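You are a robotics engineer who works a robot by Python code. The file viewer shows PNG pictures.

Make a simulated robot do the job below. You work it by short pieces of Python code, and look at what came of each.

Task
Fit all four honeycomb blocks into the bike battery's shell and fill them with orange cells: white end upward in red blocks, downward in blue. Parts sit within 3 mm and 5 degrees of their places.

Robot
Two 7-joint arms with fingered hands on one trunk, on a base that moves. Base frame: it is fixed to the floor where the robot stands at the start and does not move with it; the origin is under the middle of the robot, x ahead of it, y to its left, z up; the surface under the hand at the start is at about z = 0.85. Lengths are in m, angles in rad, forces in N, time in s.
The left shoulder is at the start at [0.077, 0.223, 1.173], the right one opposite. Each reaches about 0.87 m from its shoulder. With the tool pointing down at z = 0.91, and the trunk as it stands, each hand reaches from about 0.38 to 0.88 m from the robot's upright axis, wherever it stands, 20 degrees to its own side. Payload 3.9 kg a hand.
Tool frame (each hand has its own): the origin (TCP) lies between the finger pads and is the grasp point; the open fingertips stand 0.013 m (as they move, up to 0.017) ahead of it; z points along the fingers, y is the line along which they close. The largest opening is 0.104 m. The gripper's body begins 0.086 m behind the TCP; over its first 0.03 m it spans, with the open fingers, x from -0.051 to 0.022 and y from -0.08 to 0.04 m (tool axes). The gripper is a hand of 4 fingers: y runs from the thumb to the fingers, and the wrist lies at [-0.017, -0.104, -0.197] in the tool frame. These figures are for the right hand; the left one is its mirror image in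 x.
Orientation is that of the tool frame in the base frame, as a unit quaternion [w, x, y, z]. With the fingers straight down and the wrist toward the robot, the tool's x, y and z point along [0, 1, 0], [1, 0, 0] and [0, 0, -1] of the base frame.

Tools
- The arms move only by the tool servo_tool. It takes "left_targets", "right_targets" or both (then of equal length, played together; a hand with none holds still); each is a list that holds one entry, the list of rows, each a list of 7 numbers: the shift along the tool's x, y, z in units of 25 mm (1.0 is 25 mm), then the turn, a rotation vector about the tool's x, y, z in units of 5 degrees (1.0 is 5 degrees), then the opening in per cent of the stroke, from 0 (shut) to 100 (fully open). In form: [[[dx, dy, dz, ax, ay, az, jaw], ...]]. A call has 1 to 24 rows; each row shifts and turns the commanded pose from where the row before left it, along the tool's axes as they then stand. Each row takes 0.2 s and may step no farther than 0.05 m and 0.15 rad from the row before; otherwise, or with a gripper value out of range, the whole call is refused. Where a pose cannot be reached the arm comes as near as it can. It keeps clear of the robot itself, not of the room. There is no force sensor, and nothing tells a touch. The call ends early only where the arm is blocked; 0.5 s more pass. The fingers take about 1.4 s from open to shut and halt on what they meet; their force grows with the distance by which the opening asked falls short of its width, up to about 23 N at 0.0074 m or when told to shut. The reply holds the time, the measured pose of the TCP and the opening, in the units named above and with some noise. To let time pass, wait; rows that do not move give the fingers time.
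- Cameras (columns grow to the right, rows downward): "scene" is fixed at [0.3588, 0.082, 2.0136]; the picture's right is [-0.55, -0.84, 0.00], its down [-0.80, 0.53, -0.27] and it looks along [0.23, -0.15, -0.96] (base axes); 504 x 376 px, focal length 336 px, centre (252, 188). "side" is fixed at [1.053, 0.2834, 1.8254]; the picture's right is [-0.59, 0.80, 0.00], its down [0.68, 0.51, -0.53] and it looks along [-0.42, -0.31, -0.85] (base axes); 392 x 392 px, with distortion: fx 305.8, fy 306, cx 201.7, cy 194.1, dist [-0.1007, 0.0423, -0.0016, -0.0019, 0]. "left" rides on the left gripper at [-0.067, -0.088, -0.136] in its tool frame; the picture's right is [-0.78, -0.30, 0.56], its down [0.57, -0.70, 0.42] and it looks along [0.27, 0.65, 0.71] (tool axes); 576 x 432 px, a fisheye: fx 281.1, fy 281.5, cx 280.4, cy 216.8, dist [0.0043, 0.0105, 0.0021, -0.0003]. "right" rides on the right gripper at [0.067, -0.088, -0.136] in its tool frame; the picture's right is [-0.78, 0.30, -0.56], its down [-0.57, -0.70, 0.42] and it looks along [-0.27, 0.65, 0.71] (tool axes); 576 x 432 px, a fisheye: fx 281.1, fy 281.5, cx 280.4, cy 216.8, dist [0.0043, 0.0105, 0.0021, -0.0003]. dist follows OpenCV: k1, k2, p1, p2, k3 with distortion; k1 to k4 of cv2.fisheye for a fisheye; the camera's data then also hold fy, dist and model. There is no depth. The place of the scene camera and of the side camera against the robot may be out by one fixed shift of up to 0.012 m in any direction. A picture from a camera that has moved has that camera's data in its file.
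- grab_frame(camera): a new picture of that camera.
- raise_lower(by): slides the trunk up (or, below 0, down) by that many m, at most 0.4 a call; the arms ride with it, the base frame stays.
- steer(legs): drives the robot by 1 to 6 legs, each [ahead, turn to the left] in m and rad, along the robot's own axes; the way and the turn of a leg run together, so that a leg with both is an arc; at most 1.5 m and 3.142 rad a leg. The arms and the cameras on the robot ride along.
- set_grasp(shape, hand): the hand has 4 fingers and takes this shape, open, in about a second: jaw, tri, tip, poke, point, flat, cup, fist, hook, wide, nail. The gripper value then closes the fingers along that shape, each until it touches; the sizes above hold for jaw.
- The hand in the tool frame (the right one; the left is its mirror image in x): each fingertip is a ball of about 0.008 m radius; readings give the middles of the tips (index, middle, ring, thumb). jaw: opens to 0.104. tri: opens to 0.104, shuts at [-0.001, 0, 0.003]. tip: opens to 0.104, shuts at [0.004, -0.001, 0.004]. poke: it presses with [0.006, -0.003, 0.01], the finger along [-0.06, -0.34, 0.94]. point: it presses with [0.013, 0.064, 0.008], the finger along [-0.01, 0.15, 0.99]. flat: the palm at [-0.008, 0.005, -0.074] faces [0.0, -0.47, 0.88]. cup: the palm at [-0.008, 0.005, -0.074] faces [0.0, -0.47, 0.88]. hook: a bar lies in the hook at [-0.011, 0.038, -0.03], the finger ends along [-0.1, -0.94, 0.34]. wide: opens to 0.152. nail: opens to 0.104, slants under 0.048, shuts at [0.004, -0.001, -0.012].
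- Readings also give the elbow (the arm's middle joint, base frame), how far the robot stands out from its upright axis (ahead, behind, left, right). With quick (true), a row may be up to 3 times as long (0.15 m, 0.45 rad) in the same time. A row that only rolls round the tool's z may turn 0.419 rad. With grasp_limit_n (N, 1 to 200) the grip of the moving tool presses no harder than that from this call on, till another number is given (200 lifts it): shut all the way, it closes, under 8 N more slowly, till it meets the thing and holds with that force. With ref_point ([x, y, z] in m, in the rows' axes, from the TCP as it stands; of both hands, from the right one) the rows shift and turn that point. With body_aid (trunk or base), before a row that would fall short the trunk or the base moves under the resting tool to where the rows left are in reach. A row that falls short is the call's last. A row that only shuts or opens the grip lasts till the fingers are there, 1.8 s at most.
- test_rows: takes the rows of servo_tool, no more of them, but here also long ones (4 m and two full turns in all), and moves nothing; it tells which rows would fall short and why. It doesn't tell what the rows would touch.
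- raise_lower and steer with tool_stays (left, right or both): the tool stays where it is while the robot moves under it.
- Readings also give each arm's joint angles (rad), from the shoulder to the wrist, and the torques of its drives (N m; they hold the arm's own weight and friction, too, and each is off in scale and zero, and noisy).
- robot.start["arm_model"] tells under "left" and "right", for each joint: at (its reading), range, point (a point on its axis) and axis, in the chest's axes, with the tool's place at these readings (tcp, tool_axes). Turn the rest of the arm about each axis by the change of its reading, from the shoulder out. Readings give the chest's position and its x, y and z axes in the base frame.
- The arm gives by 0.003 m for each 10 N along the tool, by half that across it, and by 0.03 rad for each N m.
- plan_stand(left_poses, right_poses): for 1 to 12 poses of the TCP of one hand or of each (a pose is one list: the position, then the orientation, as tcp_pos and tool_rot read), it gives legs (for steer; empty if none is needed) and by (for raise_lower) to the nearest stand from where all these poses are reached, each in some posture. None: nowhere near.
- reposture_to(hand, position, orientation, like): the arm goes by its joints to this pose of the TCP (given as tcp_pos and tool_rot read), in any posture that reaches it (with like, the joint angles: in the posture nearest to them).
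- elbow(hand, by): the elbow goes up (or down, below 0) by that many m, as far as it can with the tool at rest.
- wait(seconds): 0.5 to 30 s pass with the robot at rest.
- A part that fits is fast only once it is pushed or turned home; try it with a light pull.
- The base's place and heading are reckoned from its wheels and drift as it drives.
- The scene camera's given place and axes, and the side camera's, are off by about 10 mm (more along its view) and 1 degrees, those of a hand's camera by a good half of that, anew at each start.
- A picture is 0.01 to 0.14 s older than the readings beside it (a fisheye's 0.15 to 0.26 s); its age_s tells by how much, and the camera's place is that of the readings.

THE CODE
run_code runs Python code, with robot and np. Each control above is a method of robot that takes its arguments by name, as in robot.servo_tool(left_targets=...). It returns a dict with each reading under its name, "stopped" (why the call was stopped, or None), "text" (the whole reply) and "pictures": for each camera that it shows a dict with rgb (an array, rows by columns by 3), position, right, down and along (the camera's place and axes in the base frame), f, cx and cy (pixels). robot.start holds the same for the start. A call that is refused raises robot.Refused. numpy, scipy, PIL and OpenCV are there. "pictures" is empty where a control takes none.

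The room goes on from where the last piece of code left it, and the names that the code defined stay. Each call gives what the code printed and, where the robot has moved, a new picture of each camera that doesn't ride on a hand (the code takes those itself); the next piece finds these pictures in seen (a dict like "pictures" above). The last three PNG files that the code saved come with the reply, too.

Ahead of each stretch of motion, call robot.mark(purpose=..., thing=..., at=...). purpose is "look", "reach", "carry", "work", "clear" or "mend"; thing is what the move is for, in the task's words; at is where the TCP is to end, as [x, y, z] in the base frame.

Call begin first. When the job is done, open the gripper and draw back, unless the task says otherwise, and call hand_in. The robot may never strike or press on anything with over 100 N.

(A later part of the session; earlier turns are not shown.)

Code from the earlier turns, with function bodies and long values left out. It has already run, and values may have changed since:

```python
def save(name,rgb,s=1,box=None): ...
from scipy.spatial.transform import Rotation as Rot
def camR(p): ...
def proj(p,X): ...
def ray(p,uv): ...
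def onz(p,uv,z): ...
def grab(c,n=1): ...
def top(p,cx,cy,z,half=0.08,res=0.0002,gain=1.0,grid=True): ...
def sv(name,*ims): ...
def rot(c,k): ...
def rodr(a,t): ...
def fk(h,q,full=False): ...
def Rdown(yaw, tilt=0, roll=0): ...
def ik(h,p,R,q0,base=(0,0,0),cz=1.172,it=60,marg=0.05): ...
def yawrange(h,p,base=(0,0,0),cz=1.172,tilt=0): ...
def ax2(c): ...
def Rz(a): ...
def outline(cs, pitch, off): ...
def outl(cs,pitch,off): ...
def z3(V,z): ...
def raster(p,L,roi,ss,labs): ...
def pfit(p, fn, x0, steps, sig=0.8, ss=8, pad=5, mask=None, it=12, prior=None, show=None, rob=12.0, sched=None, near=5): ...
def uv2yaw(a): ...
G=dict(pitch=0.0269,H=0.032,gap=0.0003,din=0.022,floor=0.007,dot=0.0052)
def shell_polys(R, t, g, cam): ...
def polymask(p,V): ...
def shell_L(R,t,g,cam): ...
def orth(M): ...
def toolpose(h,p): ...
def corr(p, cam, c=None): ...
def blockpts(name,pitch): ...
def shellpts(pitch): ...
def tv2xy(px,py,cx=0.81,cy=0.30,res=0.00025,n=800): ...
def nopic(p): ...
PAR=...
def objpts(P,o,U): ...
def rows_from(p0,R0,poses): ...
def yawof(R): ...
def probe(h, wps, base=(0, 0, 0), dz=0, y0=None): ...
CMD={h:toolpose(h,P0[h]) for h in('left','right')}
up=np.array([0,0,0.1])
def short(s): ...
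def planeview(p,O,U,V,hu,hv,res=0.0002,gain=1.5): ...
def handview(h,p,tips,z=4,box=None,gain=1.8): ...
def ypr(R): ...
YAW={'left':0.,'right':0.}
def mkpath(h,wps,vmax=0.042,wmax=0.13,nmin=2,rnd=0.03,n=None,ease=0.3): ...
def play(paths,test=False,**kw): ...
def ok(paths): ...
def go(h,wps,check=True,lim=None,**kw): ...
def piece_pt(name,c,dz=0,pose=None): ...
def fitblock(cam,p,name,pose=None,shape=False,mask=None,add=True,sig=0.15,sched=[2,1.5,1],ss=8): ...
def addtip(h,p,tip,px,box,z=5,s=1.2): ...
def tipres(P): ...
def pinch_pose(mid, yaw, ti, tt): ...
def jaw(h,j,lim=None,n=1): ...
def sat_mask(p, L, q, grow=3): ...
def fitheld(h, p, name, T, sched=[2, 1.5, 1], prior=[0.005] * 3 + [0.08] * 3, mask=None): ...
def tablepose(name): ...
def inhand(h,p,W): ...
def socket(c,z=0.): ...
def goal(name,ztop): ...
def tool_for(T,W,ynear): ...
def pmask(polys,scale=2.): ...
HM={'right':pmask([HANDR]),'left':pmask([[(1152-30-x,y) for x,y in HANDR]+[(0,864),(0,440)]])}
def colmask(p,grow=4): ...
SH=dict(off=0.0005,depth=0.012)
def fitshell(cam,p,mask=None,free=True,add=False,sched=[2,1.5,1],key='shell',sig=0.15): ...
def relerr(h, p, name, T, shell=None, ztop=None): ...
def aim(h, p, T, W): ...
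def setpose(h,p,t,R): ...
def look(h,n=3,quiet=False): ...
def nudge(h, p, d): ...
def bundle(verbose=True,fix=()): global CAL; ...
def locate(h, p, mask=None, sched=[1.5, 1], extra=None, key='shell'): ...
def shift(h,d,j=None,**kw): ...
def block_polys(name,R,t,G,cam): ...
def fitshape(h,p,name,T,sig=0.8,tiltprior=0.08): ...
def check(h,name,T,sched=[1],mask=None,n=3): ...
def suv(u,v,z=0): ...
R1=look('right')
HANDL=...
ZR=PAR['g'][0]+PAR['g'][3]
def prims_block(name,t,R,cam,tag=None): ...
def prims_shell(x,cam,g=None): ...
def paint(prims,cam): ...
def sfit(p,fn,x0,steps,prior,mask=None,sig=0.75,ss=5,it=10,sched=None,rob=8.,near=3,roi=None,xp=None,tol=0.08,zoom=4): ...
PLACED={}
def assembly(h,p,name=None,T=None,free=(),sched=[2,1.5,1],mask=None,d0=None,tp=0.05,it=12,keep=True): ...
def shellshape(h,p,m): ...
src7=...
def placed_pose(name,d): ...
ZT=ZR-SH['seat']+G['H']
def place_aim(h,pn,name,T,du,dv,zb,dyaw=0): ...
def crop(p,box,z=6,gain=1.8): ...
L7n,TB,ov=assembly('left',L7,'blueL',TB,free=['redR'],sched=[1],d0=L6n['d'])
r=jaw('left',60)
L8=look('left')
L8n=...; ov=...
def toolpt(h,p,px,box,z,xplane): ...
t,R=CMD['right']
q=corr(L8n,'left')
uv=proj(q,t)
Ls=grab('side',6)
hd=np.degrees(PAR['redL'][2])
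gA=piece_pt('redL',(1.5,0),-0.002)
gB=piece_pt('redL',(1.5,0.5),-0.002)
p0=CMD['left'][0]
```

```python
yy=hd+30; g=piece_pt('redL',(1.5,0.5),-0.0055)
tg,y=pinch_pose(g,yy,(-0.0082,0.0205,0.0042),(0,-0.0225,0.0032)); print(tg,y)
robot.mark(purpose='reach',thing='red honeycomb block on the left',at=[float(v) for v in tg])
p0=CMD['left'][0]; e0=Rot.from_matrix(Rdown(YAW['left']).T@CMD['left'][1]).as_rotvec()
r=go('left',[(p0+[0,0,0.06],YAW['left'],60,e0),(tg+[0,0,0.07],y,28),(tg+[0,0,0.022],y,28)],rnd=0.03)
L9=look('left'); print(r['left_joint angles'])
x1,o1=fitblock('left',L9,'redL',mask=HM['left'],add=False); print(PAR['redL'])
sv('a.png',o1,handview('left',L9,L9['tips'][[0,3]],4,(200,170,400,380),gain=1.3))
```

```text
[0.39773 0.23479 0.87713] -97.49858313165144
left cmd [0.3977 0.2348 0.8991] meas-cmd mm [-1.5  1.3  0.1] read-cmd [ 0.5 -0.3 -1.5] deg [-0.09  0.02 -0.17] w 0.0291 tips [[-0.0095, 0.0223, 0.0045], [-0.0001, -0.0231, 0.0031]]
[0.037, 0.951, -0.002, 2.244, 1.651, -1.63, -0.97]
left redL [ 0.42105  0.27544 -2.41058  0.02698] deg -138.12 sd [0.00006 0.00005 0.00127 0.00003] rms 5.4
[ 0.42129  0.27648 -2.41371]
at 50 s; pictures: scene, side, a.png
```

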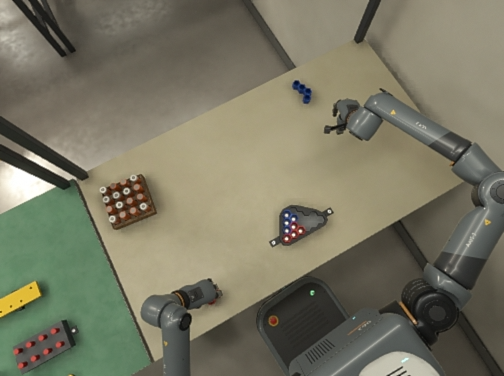

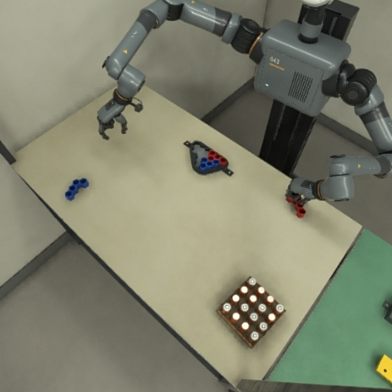

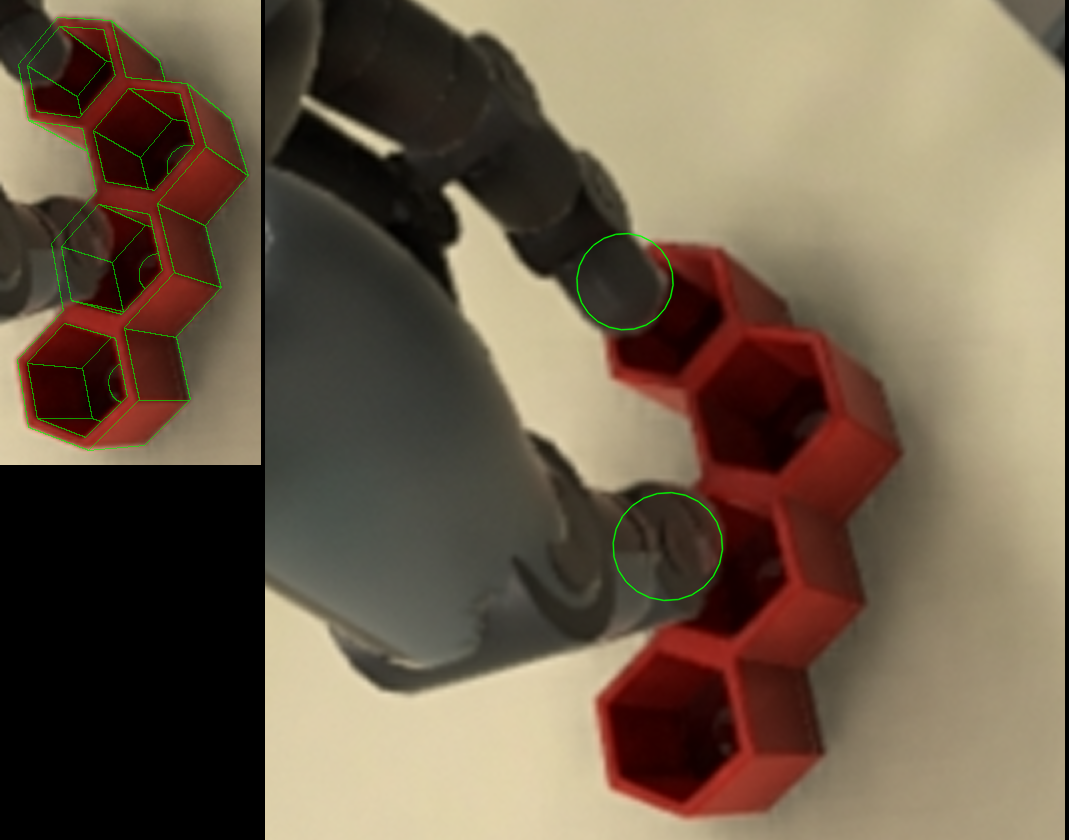

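```python
pose=x1[:3]; g=piece_pt('redL',(1.5,0.5),-0.0052,pose); yy=np.degrees(pose[2])+30
tg,y=pinch_pose(g,yy,(-0.0090,0.0200,0.0045),(-0.0001,-0.0208,0.0031)); print(tg,y)
r=go('left',[(tg+[0,0,0.015],y,23.5),(tg,y,23.5)],vmax=0.006,rnd=0.002); print(r['left_fingertips'],r['left_joint torques'])
r=jaw('left',0,lim=10); L10=look('left')
TR,ov=fitheld('left',L10,'redL',inhand('left',L10,(piece_pt('redL',(0,0),0,pose),Rz(pose[2]))),mask=HM['left']); print(pose,np.degrees(pose[2]))
sv('a.png',ov,handview('left',L10,L10['tips'][[0,3]],4,(200,170,400,380),gain=1.5))
```

```text
[0.39817 0.23434 0.87753] -95.81023138204785
[[-0.0085, 0.0183, 0.004], [0.011, -0.0035, -0.0443], [0.0301, -0.0066, -0.0543], [0.0002, -0.0215, 0.0035]] [6.9, 9.21, 7.71, 2.33, -0.07, 0.15, 0.09]
left cmd [0.3982 0.2343 0.8775] meas-cmd mm [-0.5  0.4 -0.3] read-cmd [-0.2 -0.3 -0.5] deg [-0.1  -0.11 -0.14] w 0.0209 tips [[-0.0082, 0.0157, 0.0035], [0.0008, -0.0178, 0.0031]]
redL in hand [ 0.02237 -0.04125 -0.00051] world [0.4246  0.27311 0.87805] yaw -140.78 z axis(deg) [ 0.89 -0.62] sd [0.00006 0.00007 0.00015 0.00322 0.00251 0.00167] rms 5.2
[ 0.42105  0.27544 -2.41058] -138.11580991091535
at 52 s; pictures: scene, side, a.png
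```

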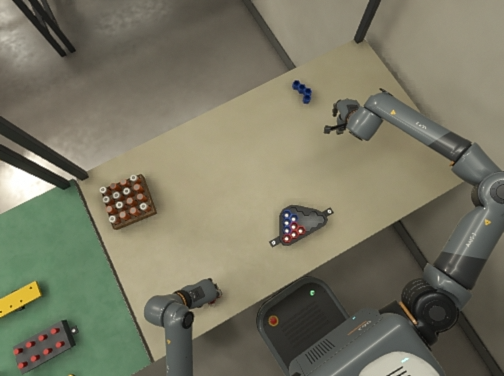

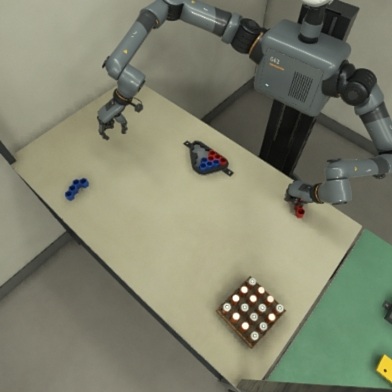

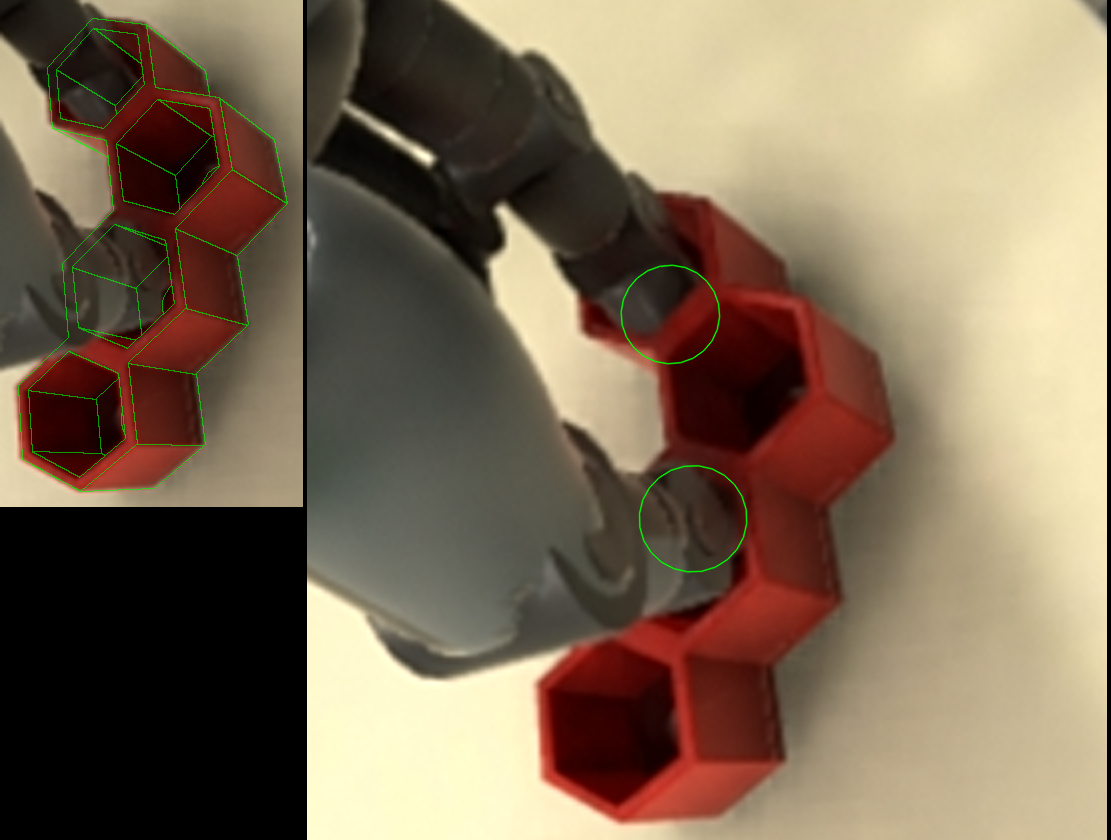

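```python
t_,R_=placed_pose('redL',np.array([0.003,0.0015,0])); t_[2]=ZT+0.008+G['H']; t,y,e=tool_for(TR,(t_,R_),YAW['left']); print(t,y,np.degrees(e))
robot.mark(purpose='carry',thing='second red honeycomb block into the shell',at=[float(t[0]),float(t[1]),0.883])
p0=CMD['left'][0]
r=go('left',[(p0+[0,0,0.07],YAW['left'],0),(t+[0,0,0.035],y,0,e*0.5),(t,y,0,e*0.5)],rnd=0.035); print(r['left_joint angles'],r['left_elbow'])
L11=look('left'); save('a.png',np.clip(L11['rgb']*1.3,0,255),2)
```

```text
[ 0.43849 -0.18586  0.91879] -109.79709004260212 [-0.52737  0.94542 -0.00435]
[1.0, 0.208, -0.915, 1.651, 1.319, -1.351, -0.539] [0.3387, 0.2138, 1.0343]
left cmd [ 0.4385 -0.1859  0.9188] meas-cmd mm [ 0.5 -2.4  1.5] read-cmd [ 1.2 -2.9  0.6] deg [ 0.02 -0.08  0.01] w 0.0201 tips [[-0.0082, 0.0157, 0.0035], [0.0, -0.0174, 0.0029]]
at 56 s; pictures: scene, side, a.png
```

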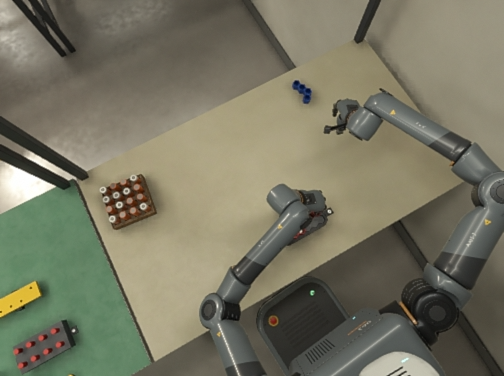

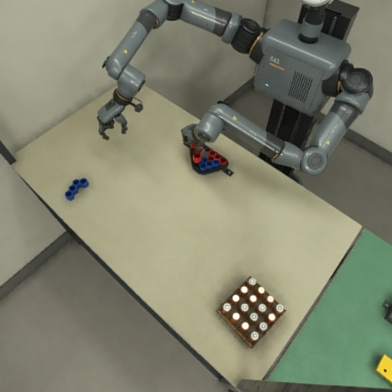

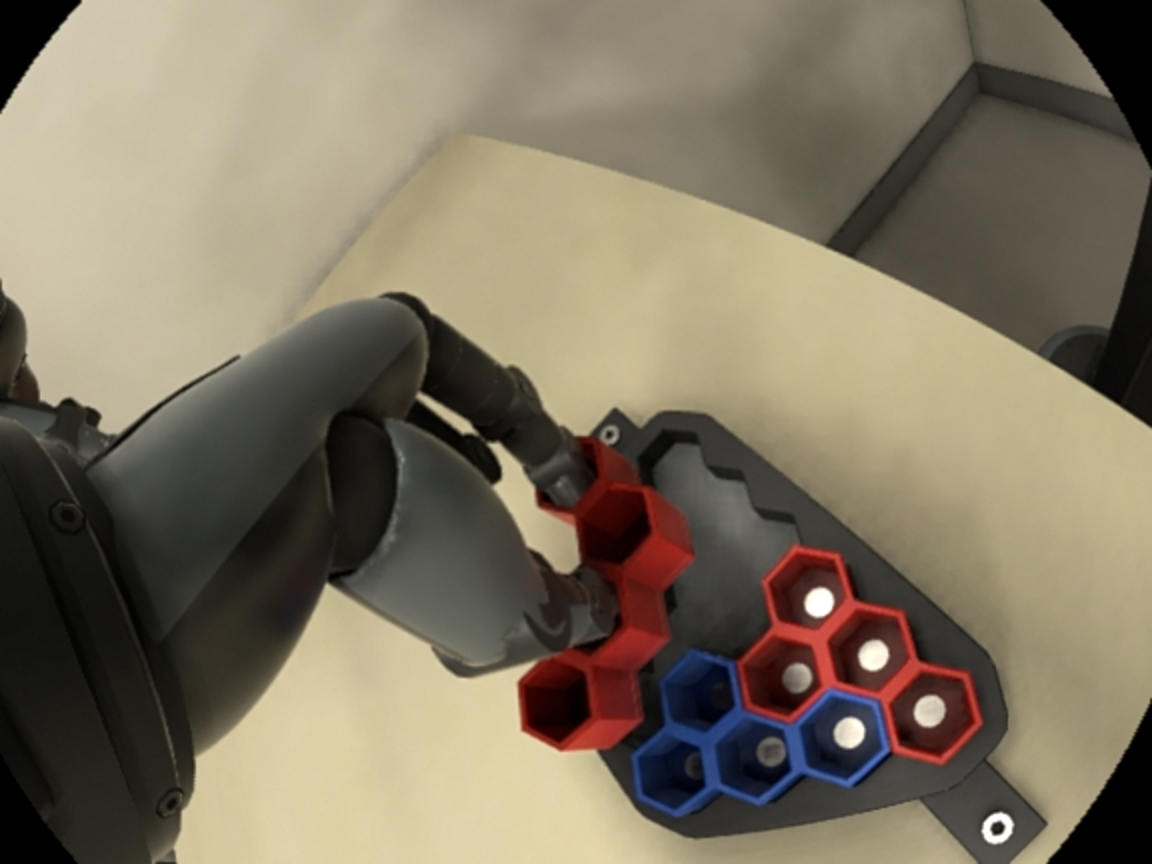

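```python
HANDL2=[(0,415),(60,450),(220,360),(400,285),(450,300),(530,365),(570,425),(595,465),(585,500),(560,510),(530,480),(505,495),(540,550),(570,565),(600,562),(622,590),(622,635),(570,655),(460,685),(330,590),(200,780),(170,864),(0,864)]
HM['left']=pmask([HANDL2])
L11n,TR,ov=assembly('left',L11,'redL',TR,free=['redR','blueL'],sched=[2,1.5,1],it=16); sv('a.png',ov)
```

```text
cam mm [-0.65 -1.12  1.  ] deg [-0.27 -0.39 -0.22] sd [0.06 0.07 0.04] rms 4.21
redR play mm [0.07 0.03] deg -0.25
blueL play mm [ 0.67 -0.1 ] deg 0.02
redL in hand [ 21.3 -41.7  -0.5] lean(u,v) deg [-0.63  0.11] sd [0.05 0.04 0.09] [0.1  0.13 0.07]
bottom offsets (u,v) mm [[4.27, 0.67], [4.52, 0.82], [4.78, 0.97], [4.78, 1.27]] bottom over rim mm [23.1 23.3 23.5 23.8]
at 56 s; pictures: a.png
```

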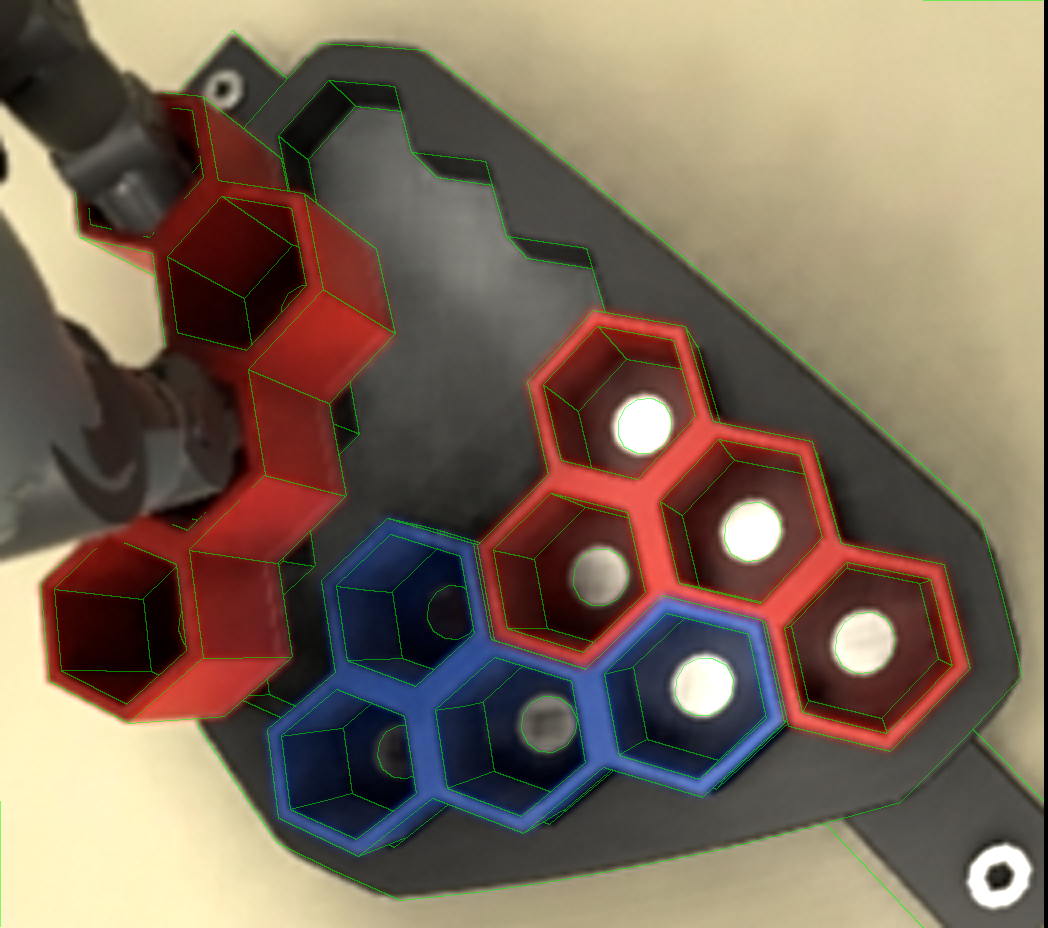

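```python
src7=src7.replace("hs=PAR['g'][3]","hs=g.get('hs',PAR['g'][3])"); _pl=dict(PLACED); exec(src7.split("PLACED={}")[0]); PLACED=_pl
def tune(h,p,d0,mask,keys=('seat','hs','depth','w','off'),gk=('H','gap','din','floor'),names=None):
    S0=dict(SH); G0=dict(G); S0.setdefault('hs',PAR['g'][3])
    def fn(x):
        SH.update(zip(keys,x[6:])); G.update(zip(gk,x[6+len(keys):])); q=corr(nudge(h,p,x[:6]),h); cam=q['position']
        return q,paint([prims_shell(PAR['shell'],cam)]+[prims_block(n_,*placed_pose(n_,d),cam) for n_,d in PLACED.items() if names is None or n_ in names],cam)
    st=dict(seat=5e-4,hs=8e-4,depth=5e-4,w=3e-4,off=2e-4,H=5e-4,gap=2e-4,din=3e-4,floor=6e-4)
    try: x,cov,rms,ov=sfit(p,fn,np.r_[d0,[S0[k] for k in keys],[G0[k] for k in gk]],[2.5e-4]*3+[0.002]*3+[st[k] for k in keys+gk],[0.002]*3+[0.003]*3+[0.003]*len(keys+gk),mask=mask,sched=[1],it=24,tol=0.03)
    finally: SH.update(S0); G.update(G0)
    print((x[:6]*1e3).round(2),dict(zip(keys+gk,(x[6:]*1e3).round(2).tolist())),(np.sqrt(np.diag(cov))[6:]*1e3).round(2),round(rms,2)); return ov
o1=tune('left',L8,L8n['d'],pmask([HANDL]),gk=('gap','din','floor'))
o2=tune('left',L11,L11n['d'],pmask([HANDL2,[(500,420),(620,425),(700,540),(680,620),(645,735),(600,760),(500,760)]]),gk=('gap','din','floor'))
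sv('a.png',o1,o2)
```

```text
[-0.21  0.9   0.44 -1.34 -3.97 -6.64] {'seat': 12.33, 'hs': 24.31, 'depth': 13.89, 'w': 8.14, 'off': 0.44, 'gap': 0.37, 'din': 22.1, 'floor': 3.17} [0.06 0.69 0.08 0.03 0.03 0.02 0.02 0.08] 4.01
[-0.82 -1.25  0.39 -4.26 -8.2  -3.64] {'seat': 13.69, 'hs': 18.47, 'depth': 15.01, 'w': 7.85, 'off': 0.45, 'gap': 0.44, 'din': 22.28, 'floor': 3.98} [0.08 3.   0.26 0.02 0.06 0.01 0.02 0.15] 4.13
at 56 s; pictures: a.png
```

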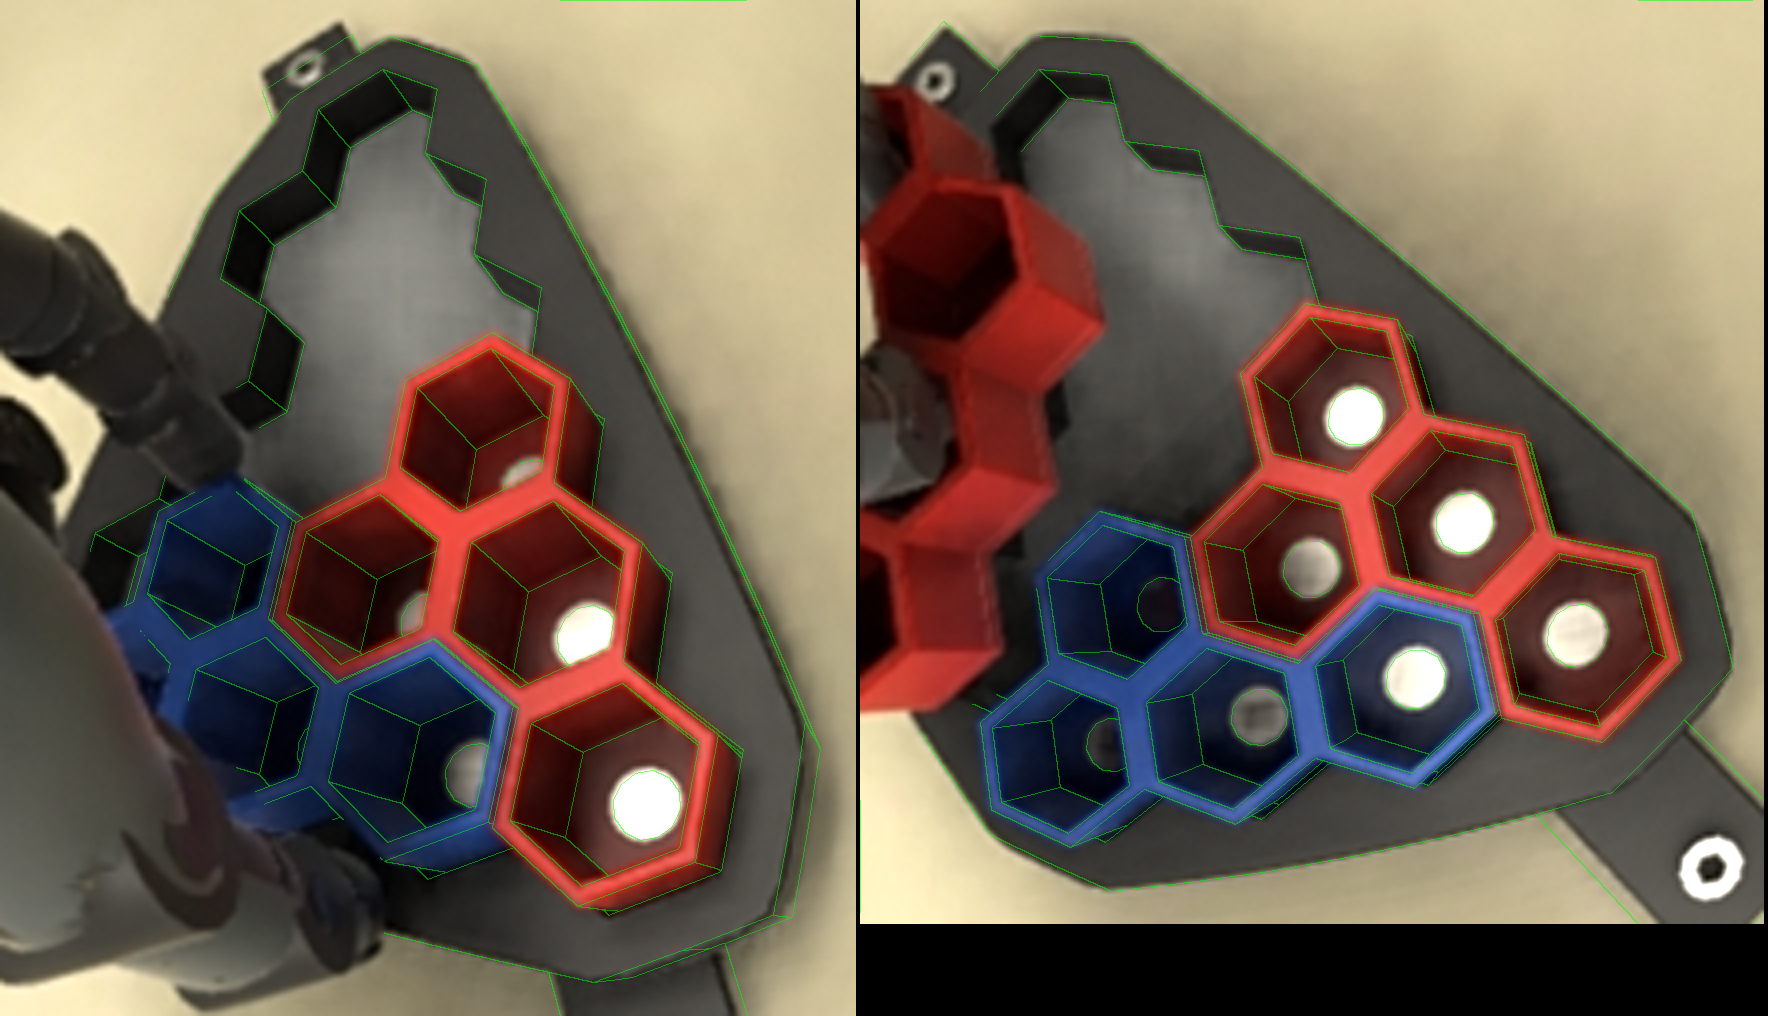

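```python
src7=src7.replace("['so%d'%(int(np.round(a/np.pi*3))%6) for a in an]","['ign']*len(an)"); _pl=dict(PLACED); exec(src7.split("PLACED={}")[0]); PLACED=_pl
SH.update(seat=0.0130,depth=0.0140,w=0.0080,off=0.0004,hs=0.0185); G.update(gap=0.0004,din=0.0222,floor=0.0033); ZT=ZR-SH['seat']+G['H']
L11n,TR,ov=assembly('left',L11,'redL',TR,free=['redR','blueL'],sched=[1],d0=L11n['d'],it=14)
t1,y,e=place_aim('left',L11n,'redL',TR,2.2,0.8,12.0); t2,y,e=place_aim('left',L11n,'redL',TR,0.0,-0.3,2.5)
r=go('left',[(t1+[0,0,0.005],y,0,e),(t1,y,0,e),(t2+[0,0,0.003],y,0,e),(t2,y,0,e)],vmax=0.005,wmax=0.02,rnd=0.002)
L12=look('left'); L12n,TR,ov=assembly('left',L12,'redL',TR,free=['redR','blueL'],sched=[1.5,1],d0=L11n['d'],it=16); sv('a.png',ov); print(r['left_joint torques'])
```

```text
cam mm [-0.6  -1.62  0.93] deg [-0.19 -0.38 -0.23] sd [0.06 0.06 0.04] rms 4.04
redR play mm [0.3  0.06] deg -0.27
blueL play mm [ 0.92 -0.16] deg -0.01
redL in hand [ 21.3 -41.8  -0.8] lean(u,v) deg [-0.25  0.39] sd [0.04 0.04 0.09] [0.1  0.11 0.07]
bottom offsets (u,v) mm [[4.34, 0.58], [4.58, 0.72], [4.82, 0.86], [4.82, 1.14]] bottom over rim mm [23.3 23.5 23.7 23.8]
step mm [ -0.12   2.37 -11.64] yaw -0.58 rest [0.08 0.78 0.  ]
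step mm [ -1.03   4.65 -21.14] yaw -0.58 rest [0.08 0.78 0.  ]
left cmd [ 0.4375 -0.1812  0.8976] meas-cmd mm [ 1.2 -0.6  0.4] read-cmd [ 1.6 -1.  -1.2] deg [ 0.13 -0.24 -0.09] w 0.0197 tips [[-0.0082, 0.0157, 0.0035], [0.0, -0.0174, 0.0029]]
cam mm [-0.76 -1.08  0.88] deg [ 0.13 -0.43 -0.13] sd [0.05 0.06 0.03] rms 4.01
redR play mm [ 0.2  -0.08] deg -0.21
blueL play mm [-0.32 -0.17] deg -0.26
redL in hand [ 21.5 -41.3  -1.3] lean(u,v) deg [-0.4  -1.32] sd [0.04 0.05 0.08] [0.13 0.13 0.08]
bottom offsets (u,v) mm [[-0.36, 0.28], [-0.52, 0.2], [-0.68, 0.11], [-0.68, -0.08]] bottom over rim mm [2.9 2.5 2.  2.2]
[13.25, -1.73, 8.55, 2.6, -0.38, 0.22, 0.11]
at 58 s; pictures: scene, side, a.png
```

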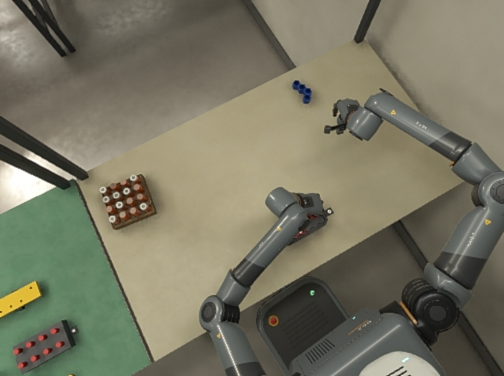

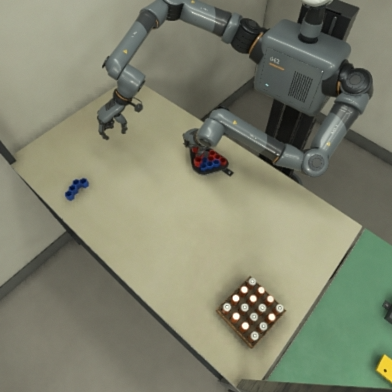

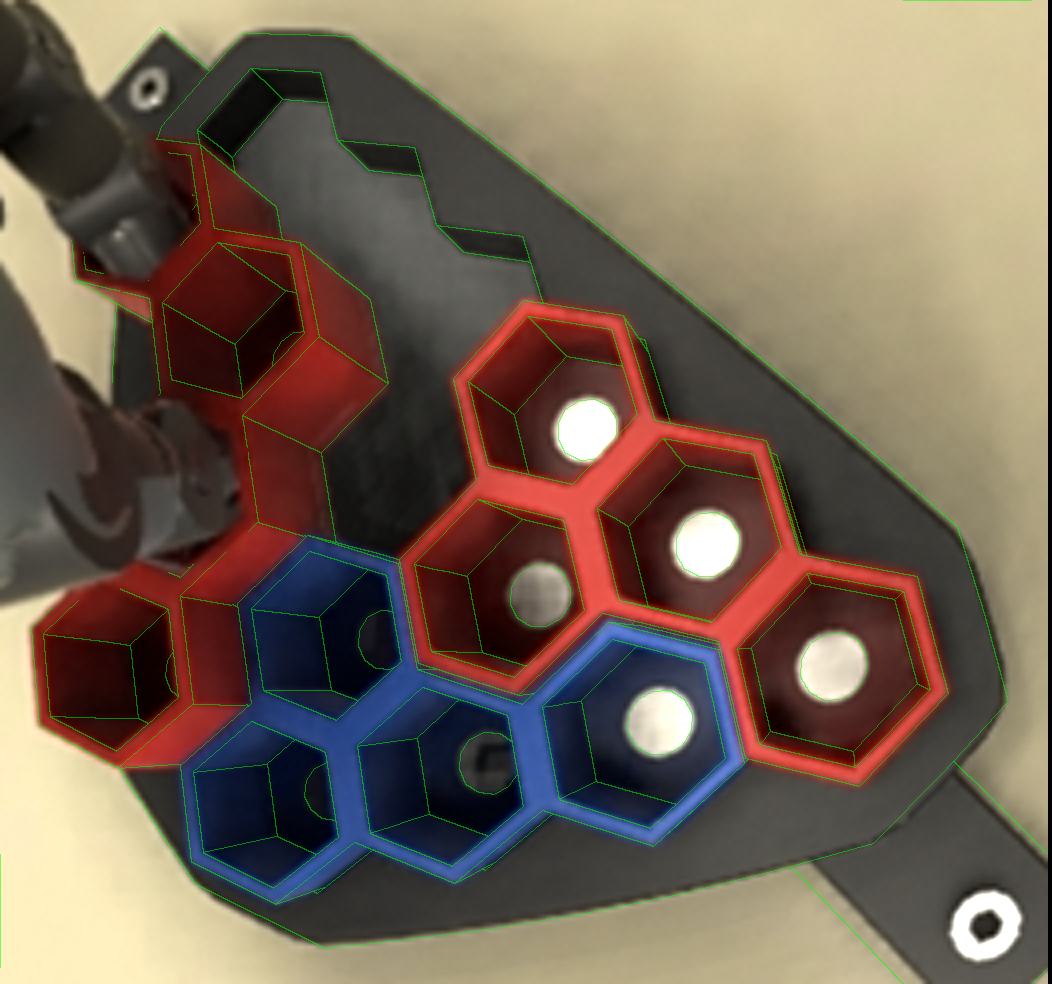

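```python
r=shift('left',suv(0.2,-0.5,-6),vmax=0.003); print(r['left_joint torques'])
L13=look('left'); L13n,TR,ov=assembly('left',L13,'redL',TR,free=['redR','blueL'],sched=[1],d0=L12n['d'],it=14); sv('a.png',ov)
```

```text
[12.59, 0.55, 7.89, 2.49, -0.46, -0.14, 0.12]
left cmd [ 0.4369 -0.1814  0.8916] meas-cmd mm [-0.1  0.5  2.4] read-cmd [ 1.7 -1.2  0.2] deg [ 0.1  -0.26 -0.13] w 0.0195 tips [[-0.0077, 0.0173, 0.004], [0.0004, -0.0177, 0.0025]]
cam mm [-0.44  0.04  2.  ] deg [ 0.06 -0.31 -0.09] sd [0.05 0.05 0.03] rms 3.92
redR play mm [ 0.12 -0.08] deg -0.17
blueL play mm [-0.43 -0.16] deg -0.22
redL in hand [ 22.  -40.3  -2.1] lean(u,v) deg [-0.08 -1.9 ] sd [0.05 0.05 0.09] [0.14 0.13 0.08]
bottom offsets (u,v) mm [[-0.29, 0.24], [-0.63, 0.05], [-0.98, -0.13], [-0.98, -0.52]] bottom over rim mm [-1.2 -2.  -2.8 -2.7]
at 58 s; pictures: scene, side, a.png
```

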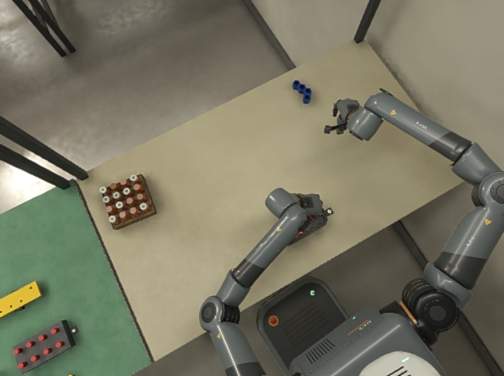

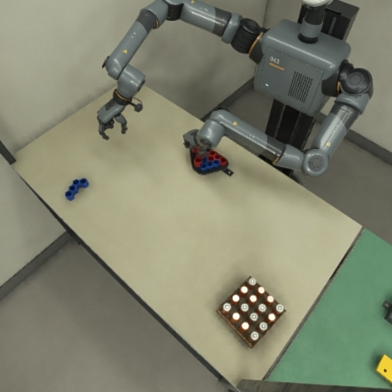

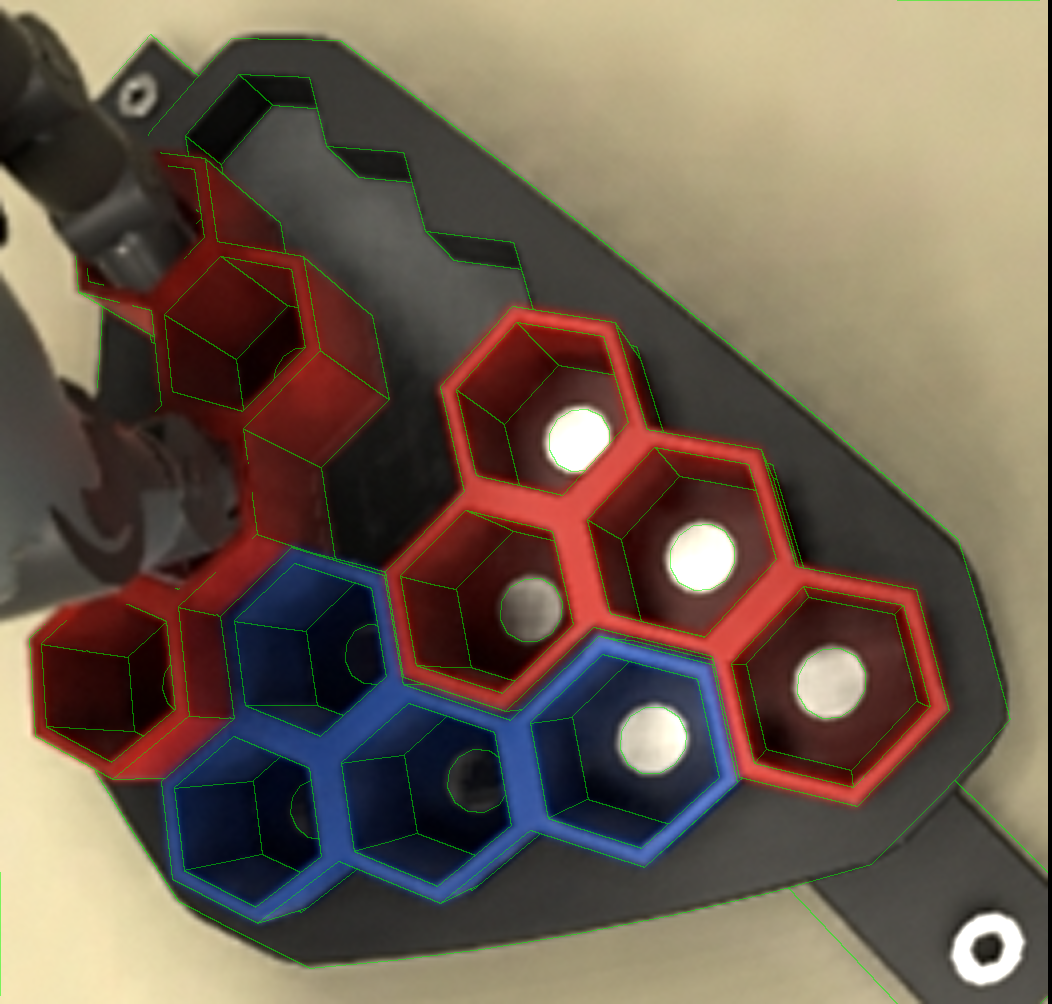

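```python
def force(h,q,dt):
    pp,RR,pts,axs=fk(h,np.array(q),True); J=np.cross(axs,pp-pts); w=np.array([1/.3,1/.3,1/.3,1/.25,1/.06,1/.05,1/.03])
    F=np.linalg.lstsq(-J*w[:,None],np.array(dt)*w,rcond=None)[0]; return F,Rz(PAR['shell'][2]).T@F
print(force('left',r['left_joint angles'],np.array(r['left_joint torques'])-[13.25,-1.73,8.55,2.6,-0.38,0.22,0.11]))
b=(250,210,400,400); sv('a.png',crop(L12,b,5),crop(L13,b,5))
Ls=grab('side',6); sv('b.png',crop(Ls,(180,125,240,185),12,1.5))
```

```text
(array([-0.13276, -1.77769,  0.8995 ]), array([1.78257, 0.01547, 0.8995 ]))
at 58 s; pictures: a.png, b.png
```

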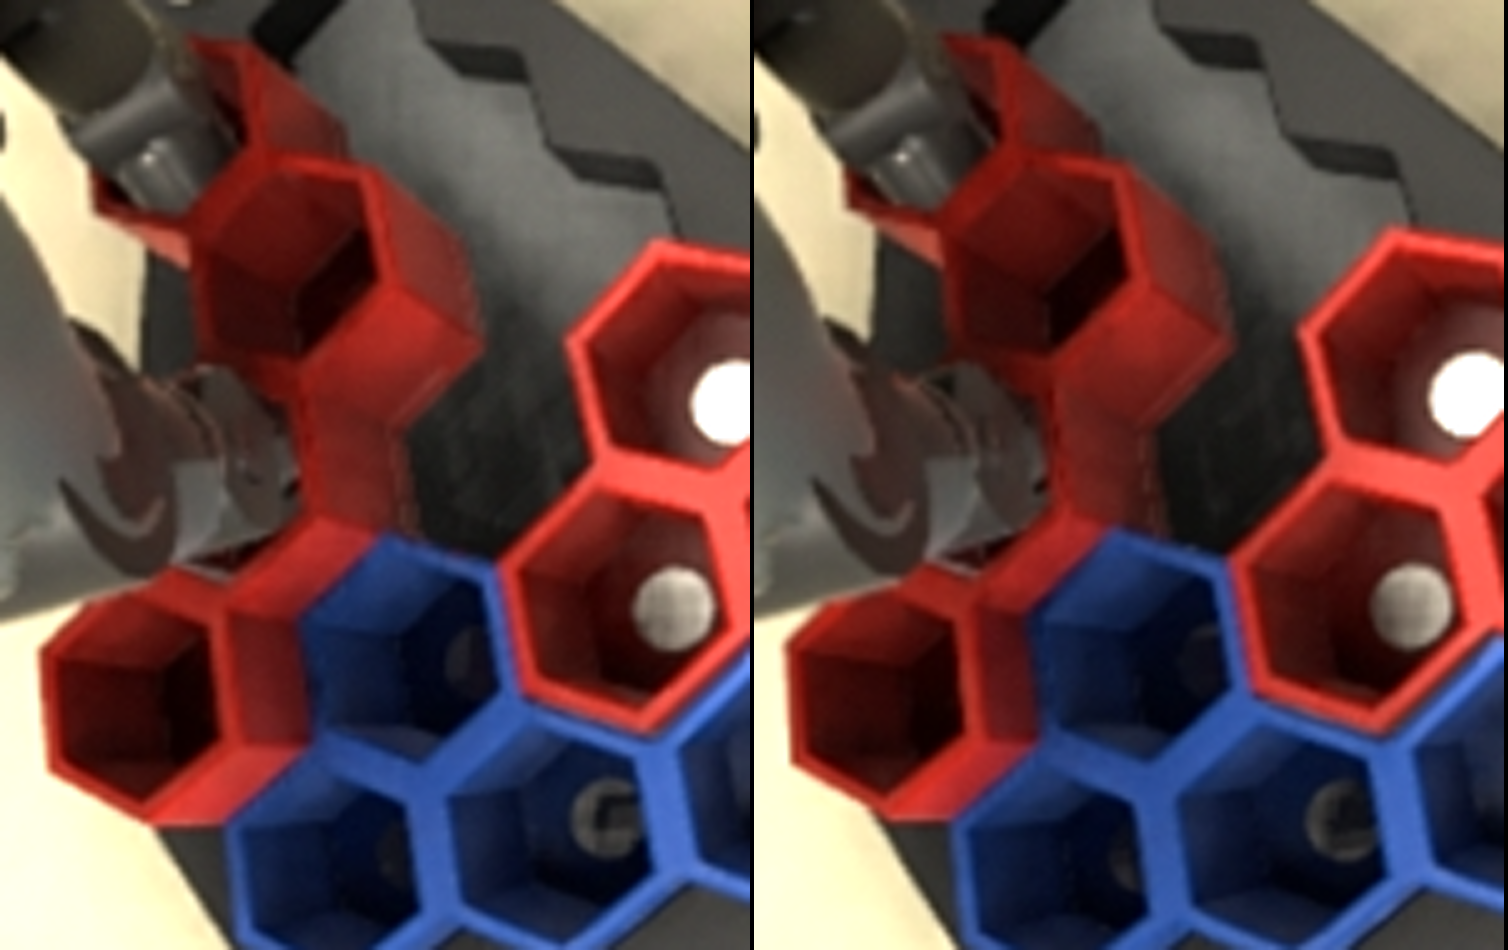

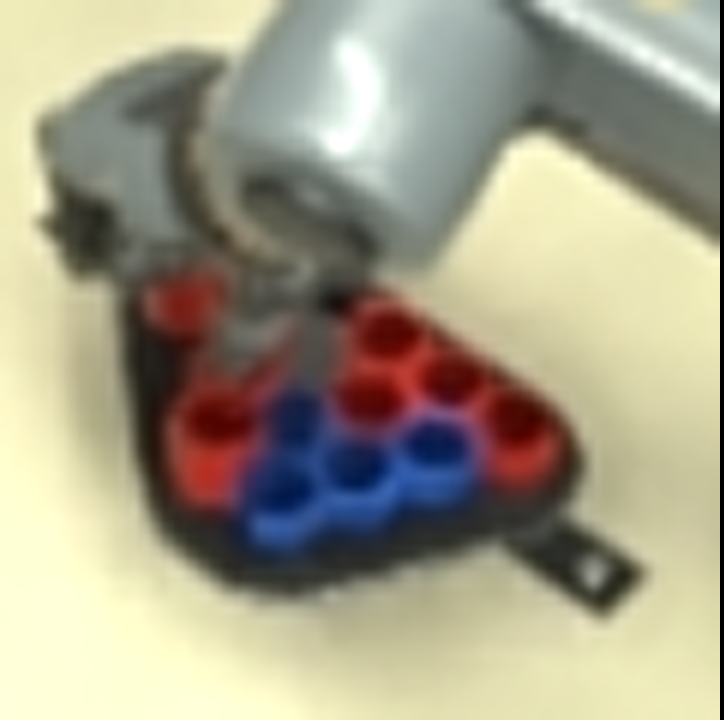

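```python
tau0=np.array([13.25,-1.73,8.55,2.6,-0.38,0.22,0.11])
r=shift('left',suv(1.2,0.2,-5),vmax=0.003); F=force('left',r['left_joint angles'],np.array(r['left_joint torques'])-tau0)[1]; print(F)
if F[2]<2.5:
    r=shift('left',suv(0.3,0.3,-5.5),vmax=0.003); print(force('left',r['left_joint angles'],np.array(r['left_joint torques'])-tau0)[1])
L14=look('left'); L14n,TR,ov=assembly('left',L14,'redL',TR,free=['redR','blueL'],sched=[1.5,1],d0=L13n['d'],it=14); sv('a.png',ov)
```

```text
[-0.66051 -0.8656   1.13859]
[-1.02258  0.33207  2.10708]
left cmd [ 0.4373 -0.1829  0.8811] meas-cmd mm [1.2 3.1 2.5] read-cmd [1.  0.5 0.7] deg [-0.01 -0.28 -0.29] w 0.0197 tips [[-0.0077, 0.0173, 0.004], [0.0004, -0.0177, 0.0025]]
cam mm [-0.12  0.81  1.26] deg [ 0.12 -0.19  0.01] sd [0.04 0.04 0.03] rms 4.03
redR play mm [-0.34 -0.35] deg -0.15
blueL play mm [-0.4  -0.79] deg -0.05
redL in hand [ 20.9 -41.2  -2.1] lean(u,v) deg [ 0.65 -0.21] sd [0.05 0.05 0.08] [0.15 0.13 0.09]
bottom offsets (u,v) mm [[-1.21, -0.78], [-1.16, -0.75], [-1.11, -0.72], [-1.11, -0.65]] bottom over rim mm [-12.5 -12.7 -13.  -13.3]
at 60 s; pictures: scene, side, a.png
```

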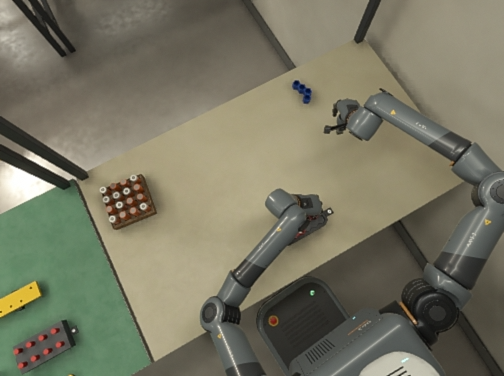

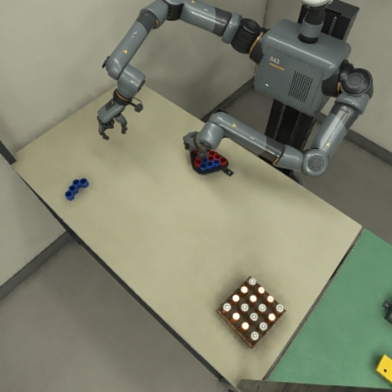

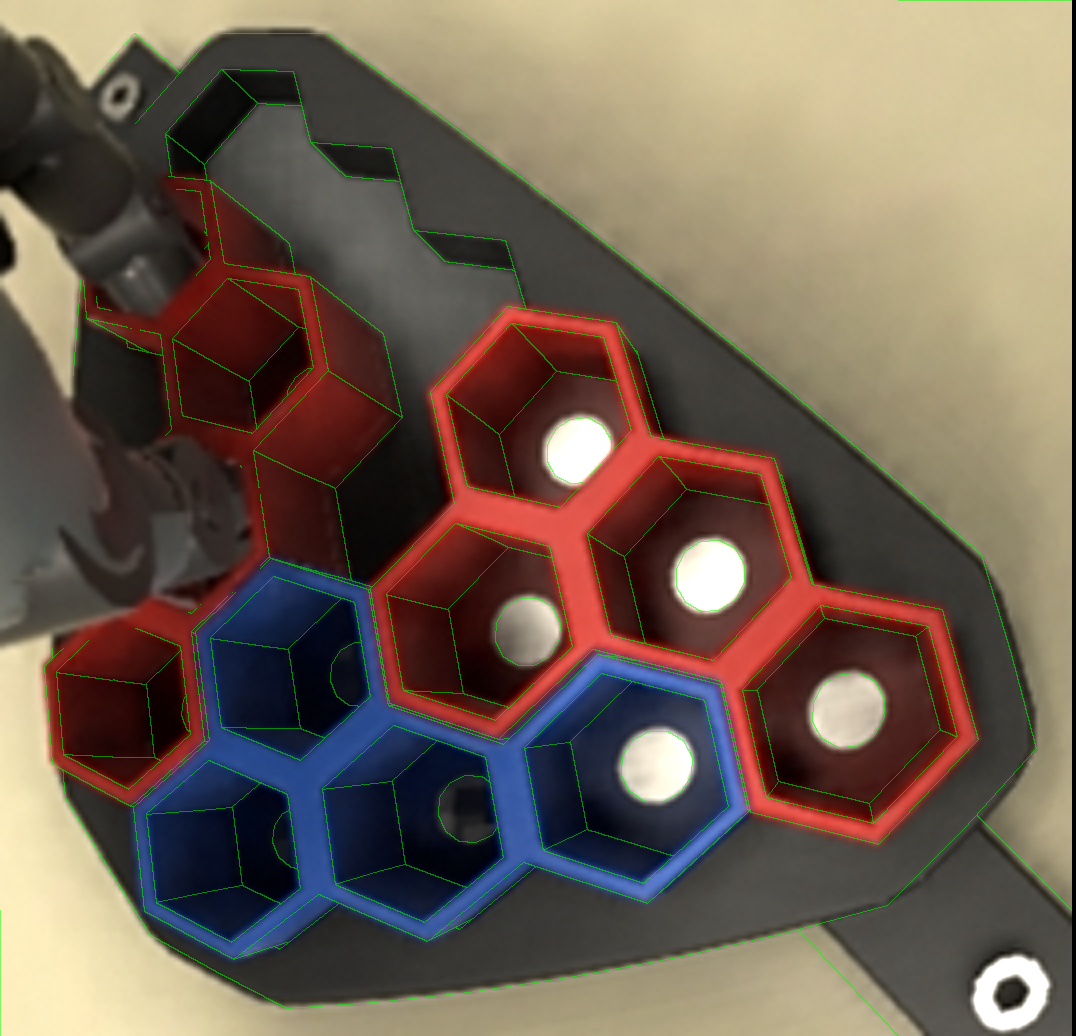

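```python
r=shift('left',suv(2.2,1.4,0.0),vmax=0.002); print(force('left',r['left_joint angles'],np.array(r['left_joint torques'])-tau0)[1])
robot.mark(purpose='clear',thing='second red honeycomb block',at=[float(v) for v in CMD['left'][0]+[0,0,0.06]])
r=jaw('left',24)
L15=look('left'); L15n,TR,ov=assembly('left',L15,'redL',TR,free=['redR','blueL'],sched=[1.5,1],d0=L14n['d'],it=14); sv('a.png',ov)
```

```text
[-2.97258 -1.23539  0.92284]
left cmd [ 0.4385 -0.1852  0.8811] meas-cmd mm [ 0.6 -0.6  1.5] read-cmd [1.3 0.4 0.9] deg [-0.08  0.13 -0.05] w 0.0241 tips [[-0.0084, 0.0187, 0.0041], [-0.0009, -0.0201, 0.0035]]
cam mm [-0.73  0.81  1.4 ] deg [-0.11 -0.44 -0.18] sd [0.04 0.05 0.03] rms 4.05
redR play mm [-0.3  -0.29] deg -0.21
blueL play mm [-0.29 -0.77] deg -0.22
redL in hand [ 20.4 -42.7  -1.8] lean(u,v) deg [1.13 1.12] sd [0.04 0.05 0.09] [0.12 0.12 0.09]
bottom offsets (u,v) mm [[-0.37, -0.3], [-0.47, -0.36], [-0.58, -0.42], [-0.58, -0.55]] bottom over rim mm [-12.5 -12.3 -12.1 -12.6]
at 62 s; pictures: scene, side, a.png
```

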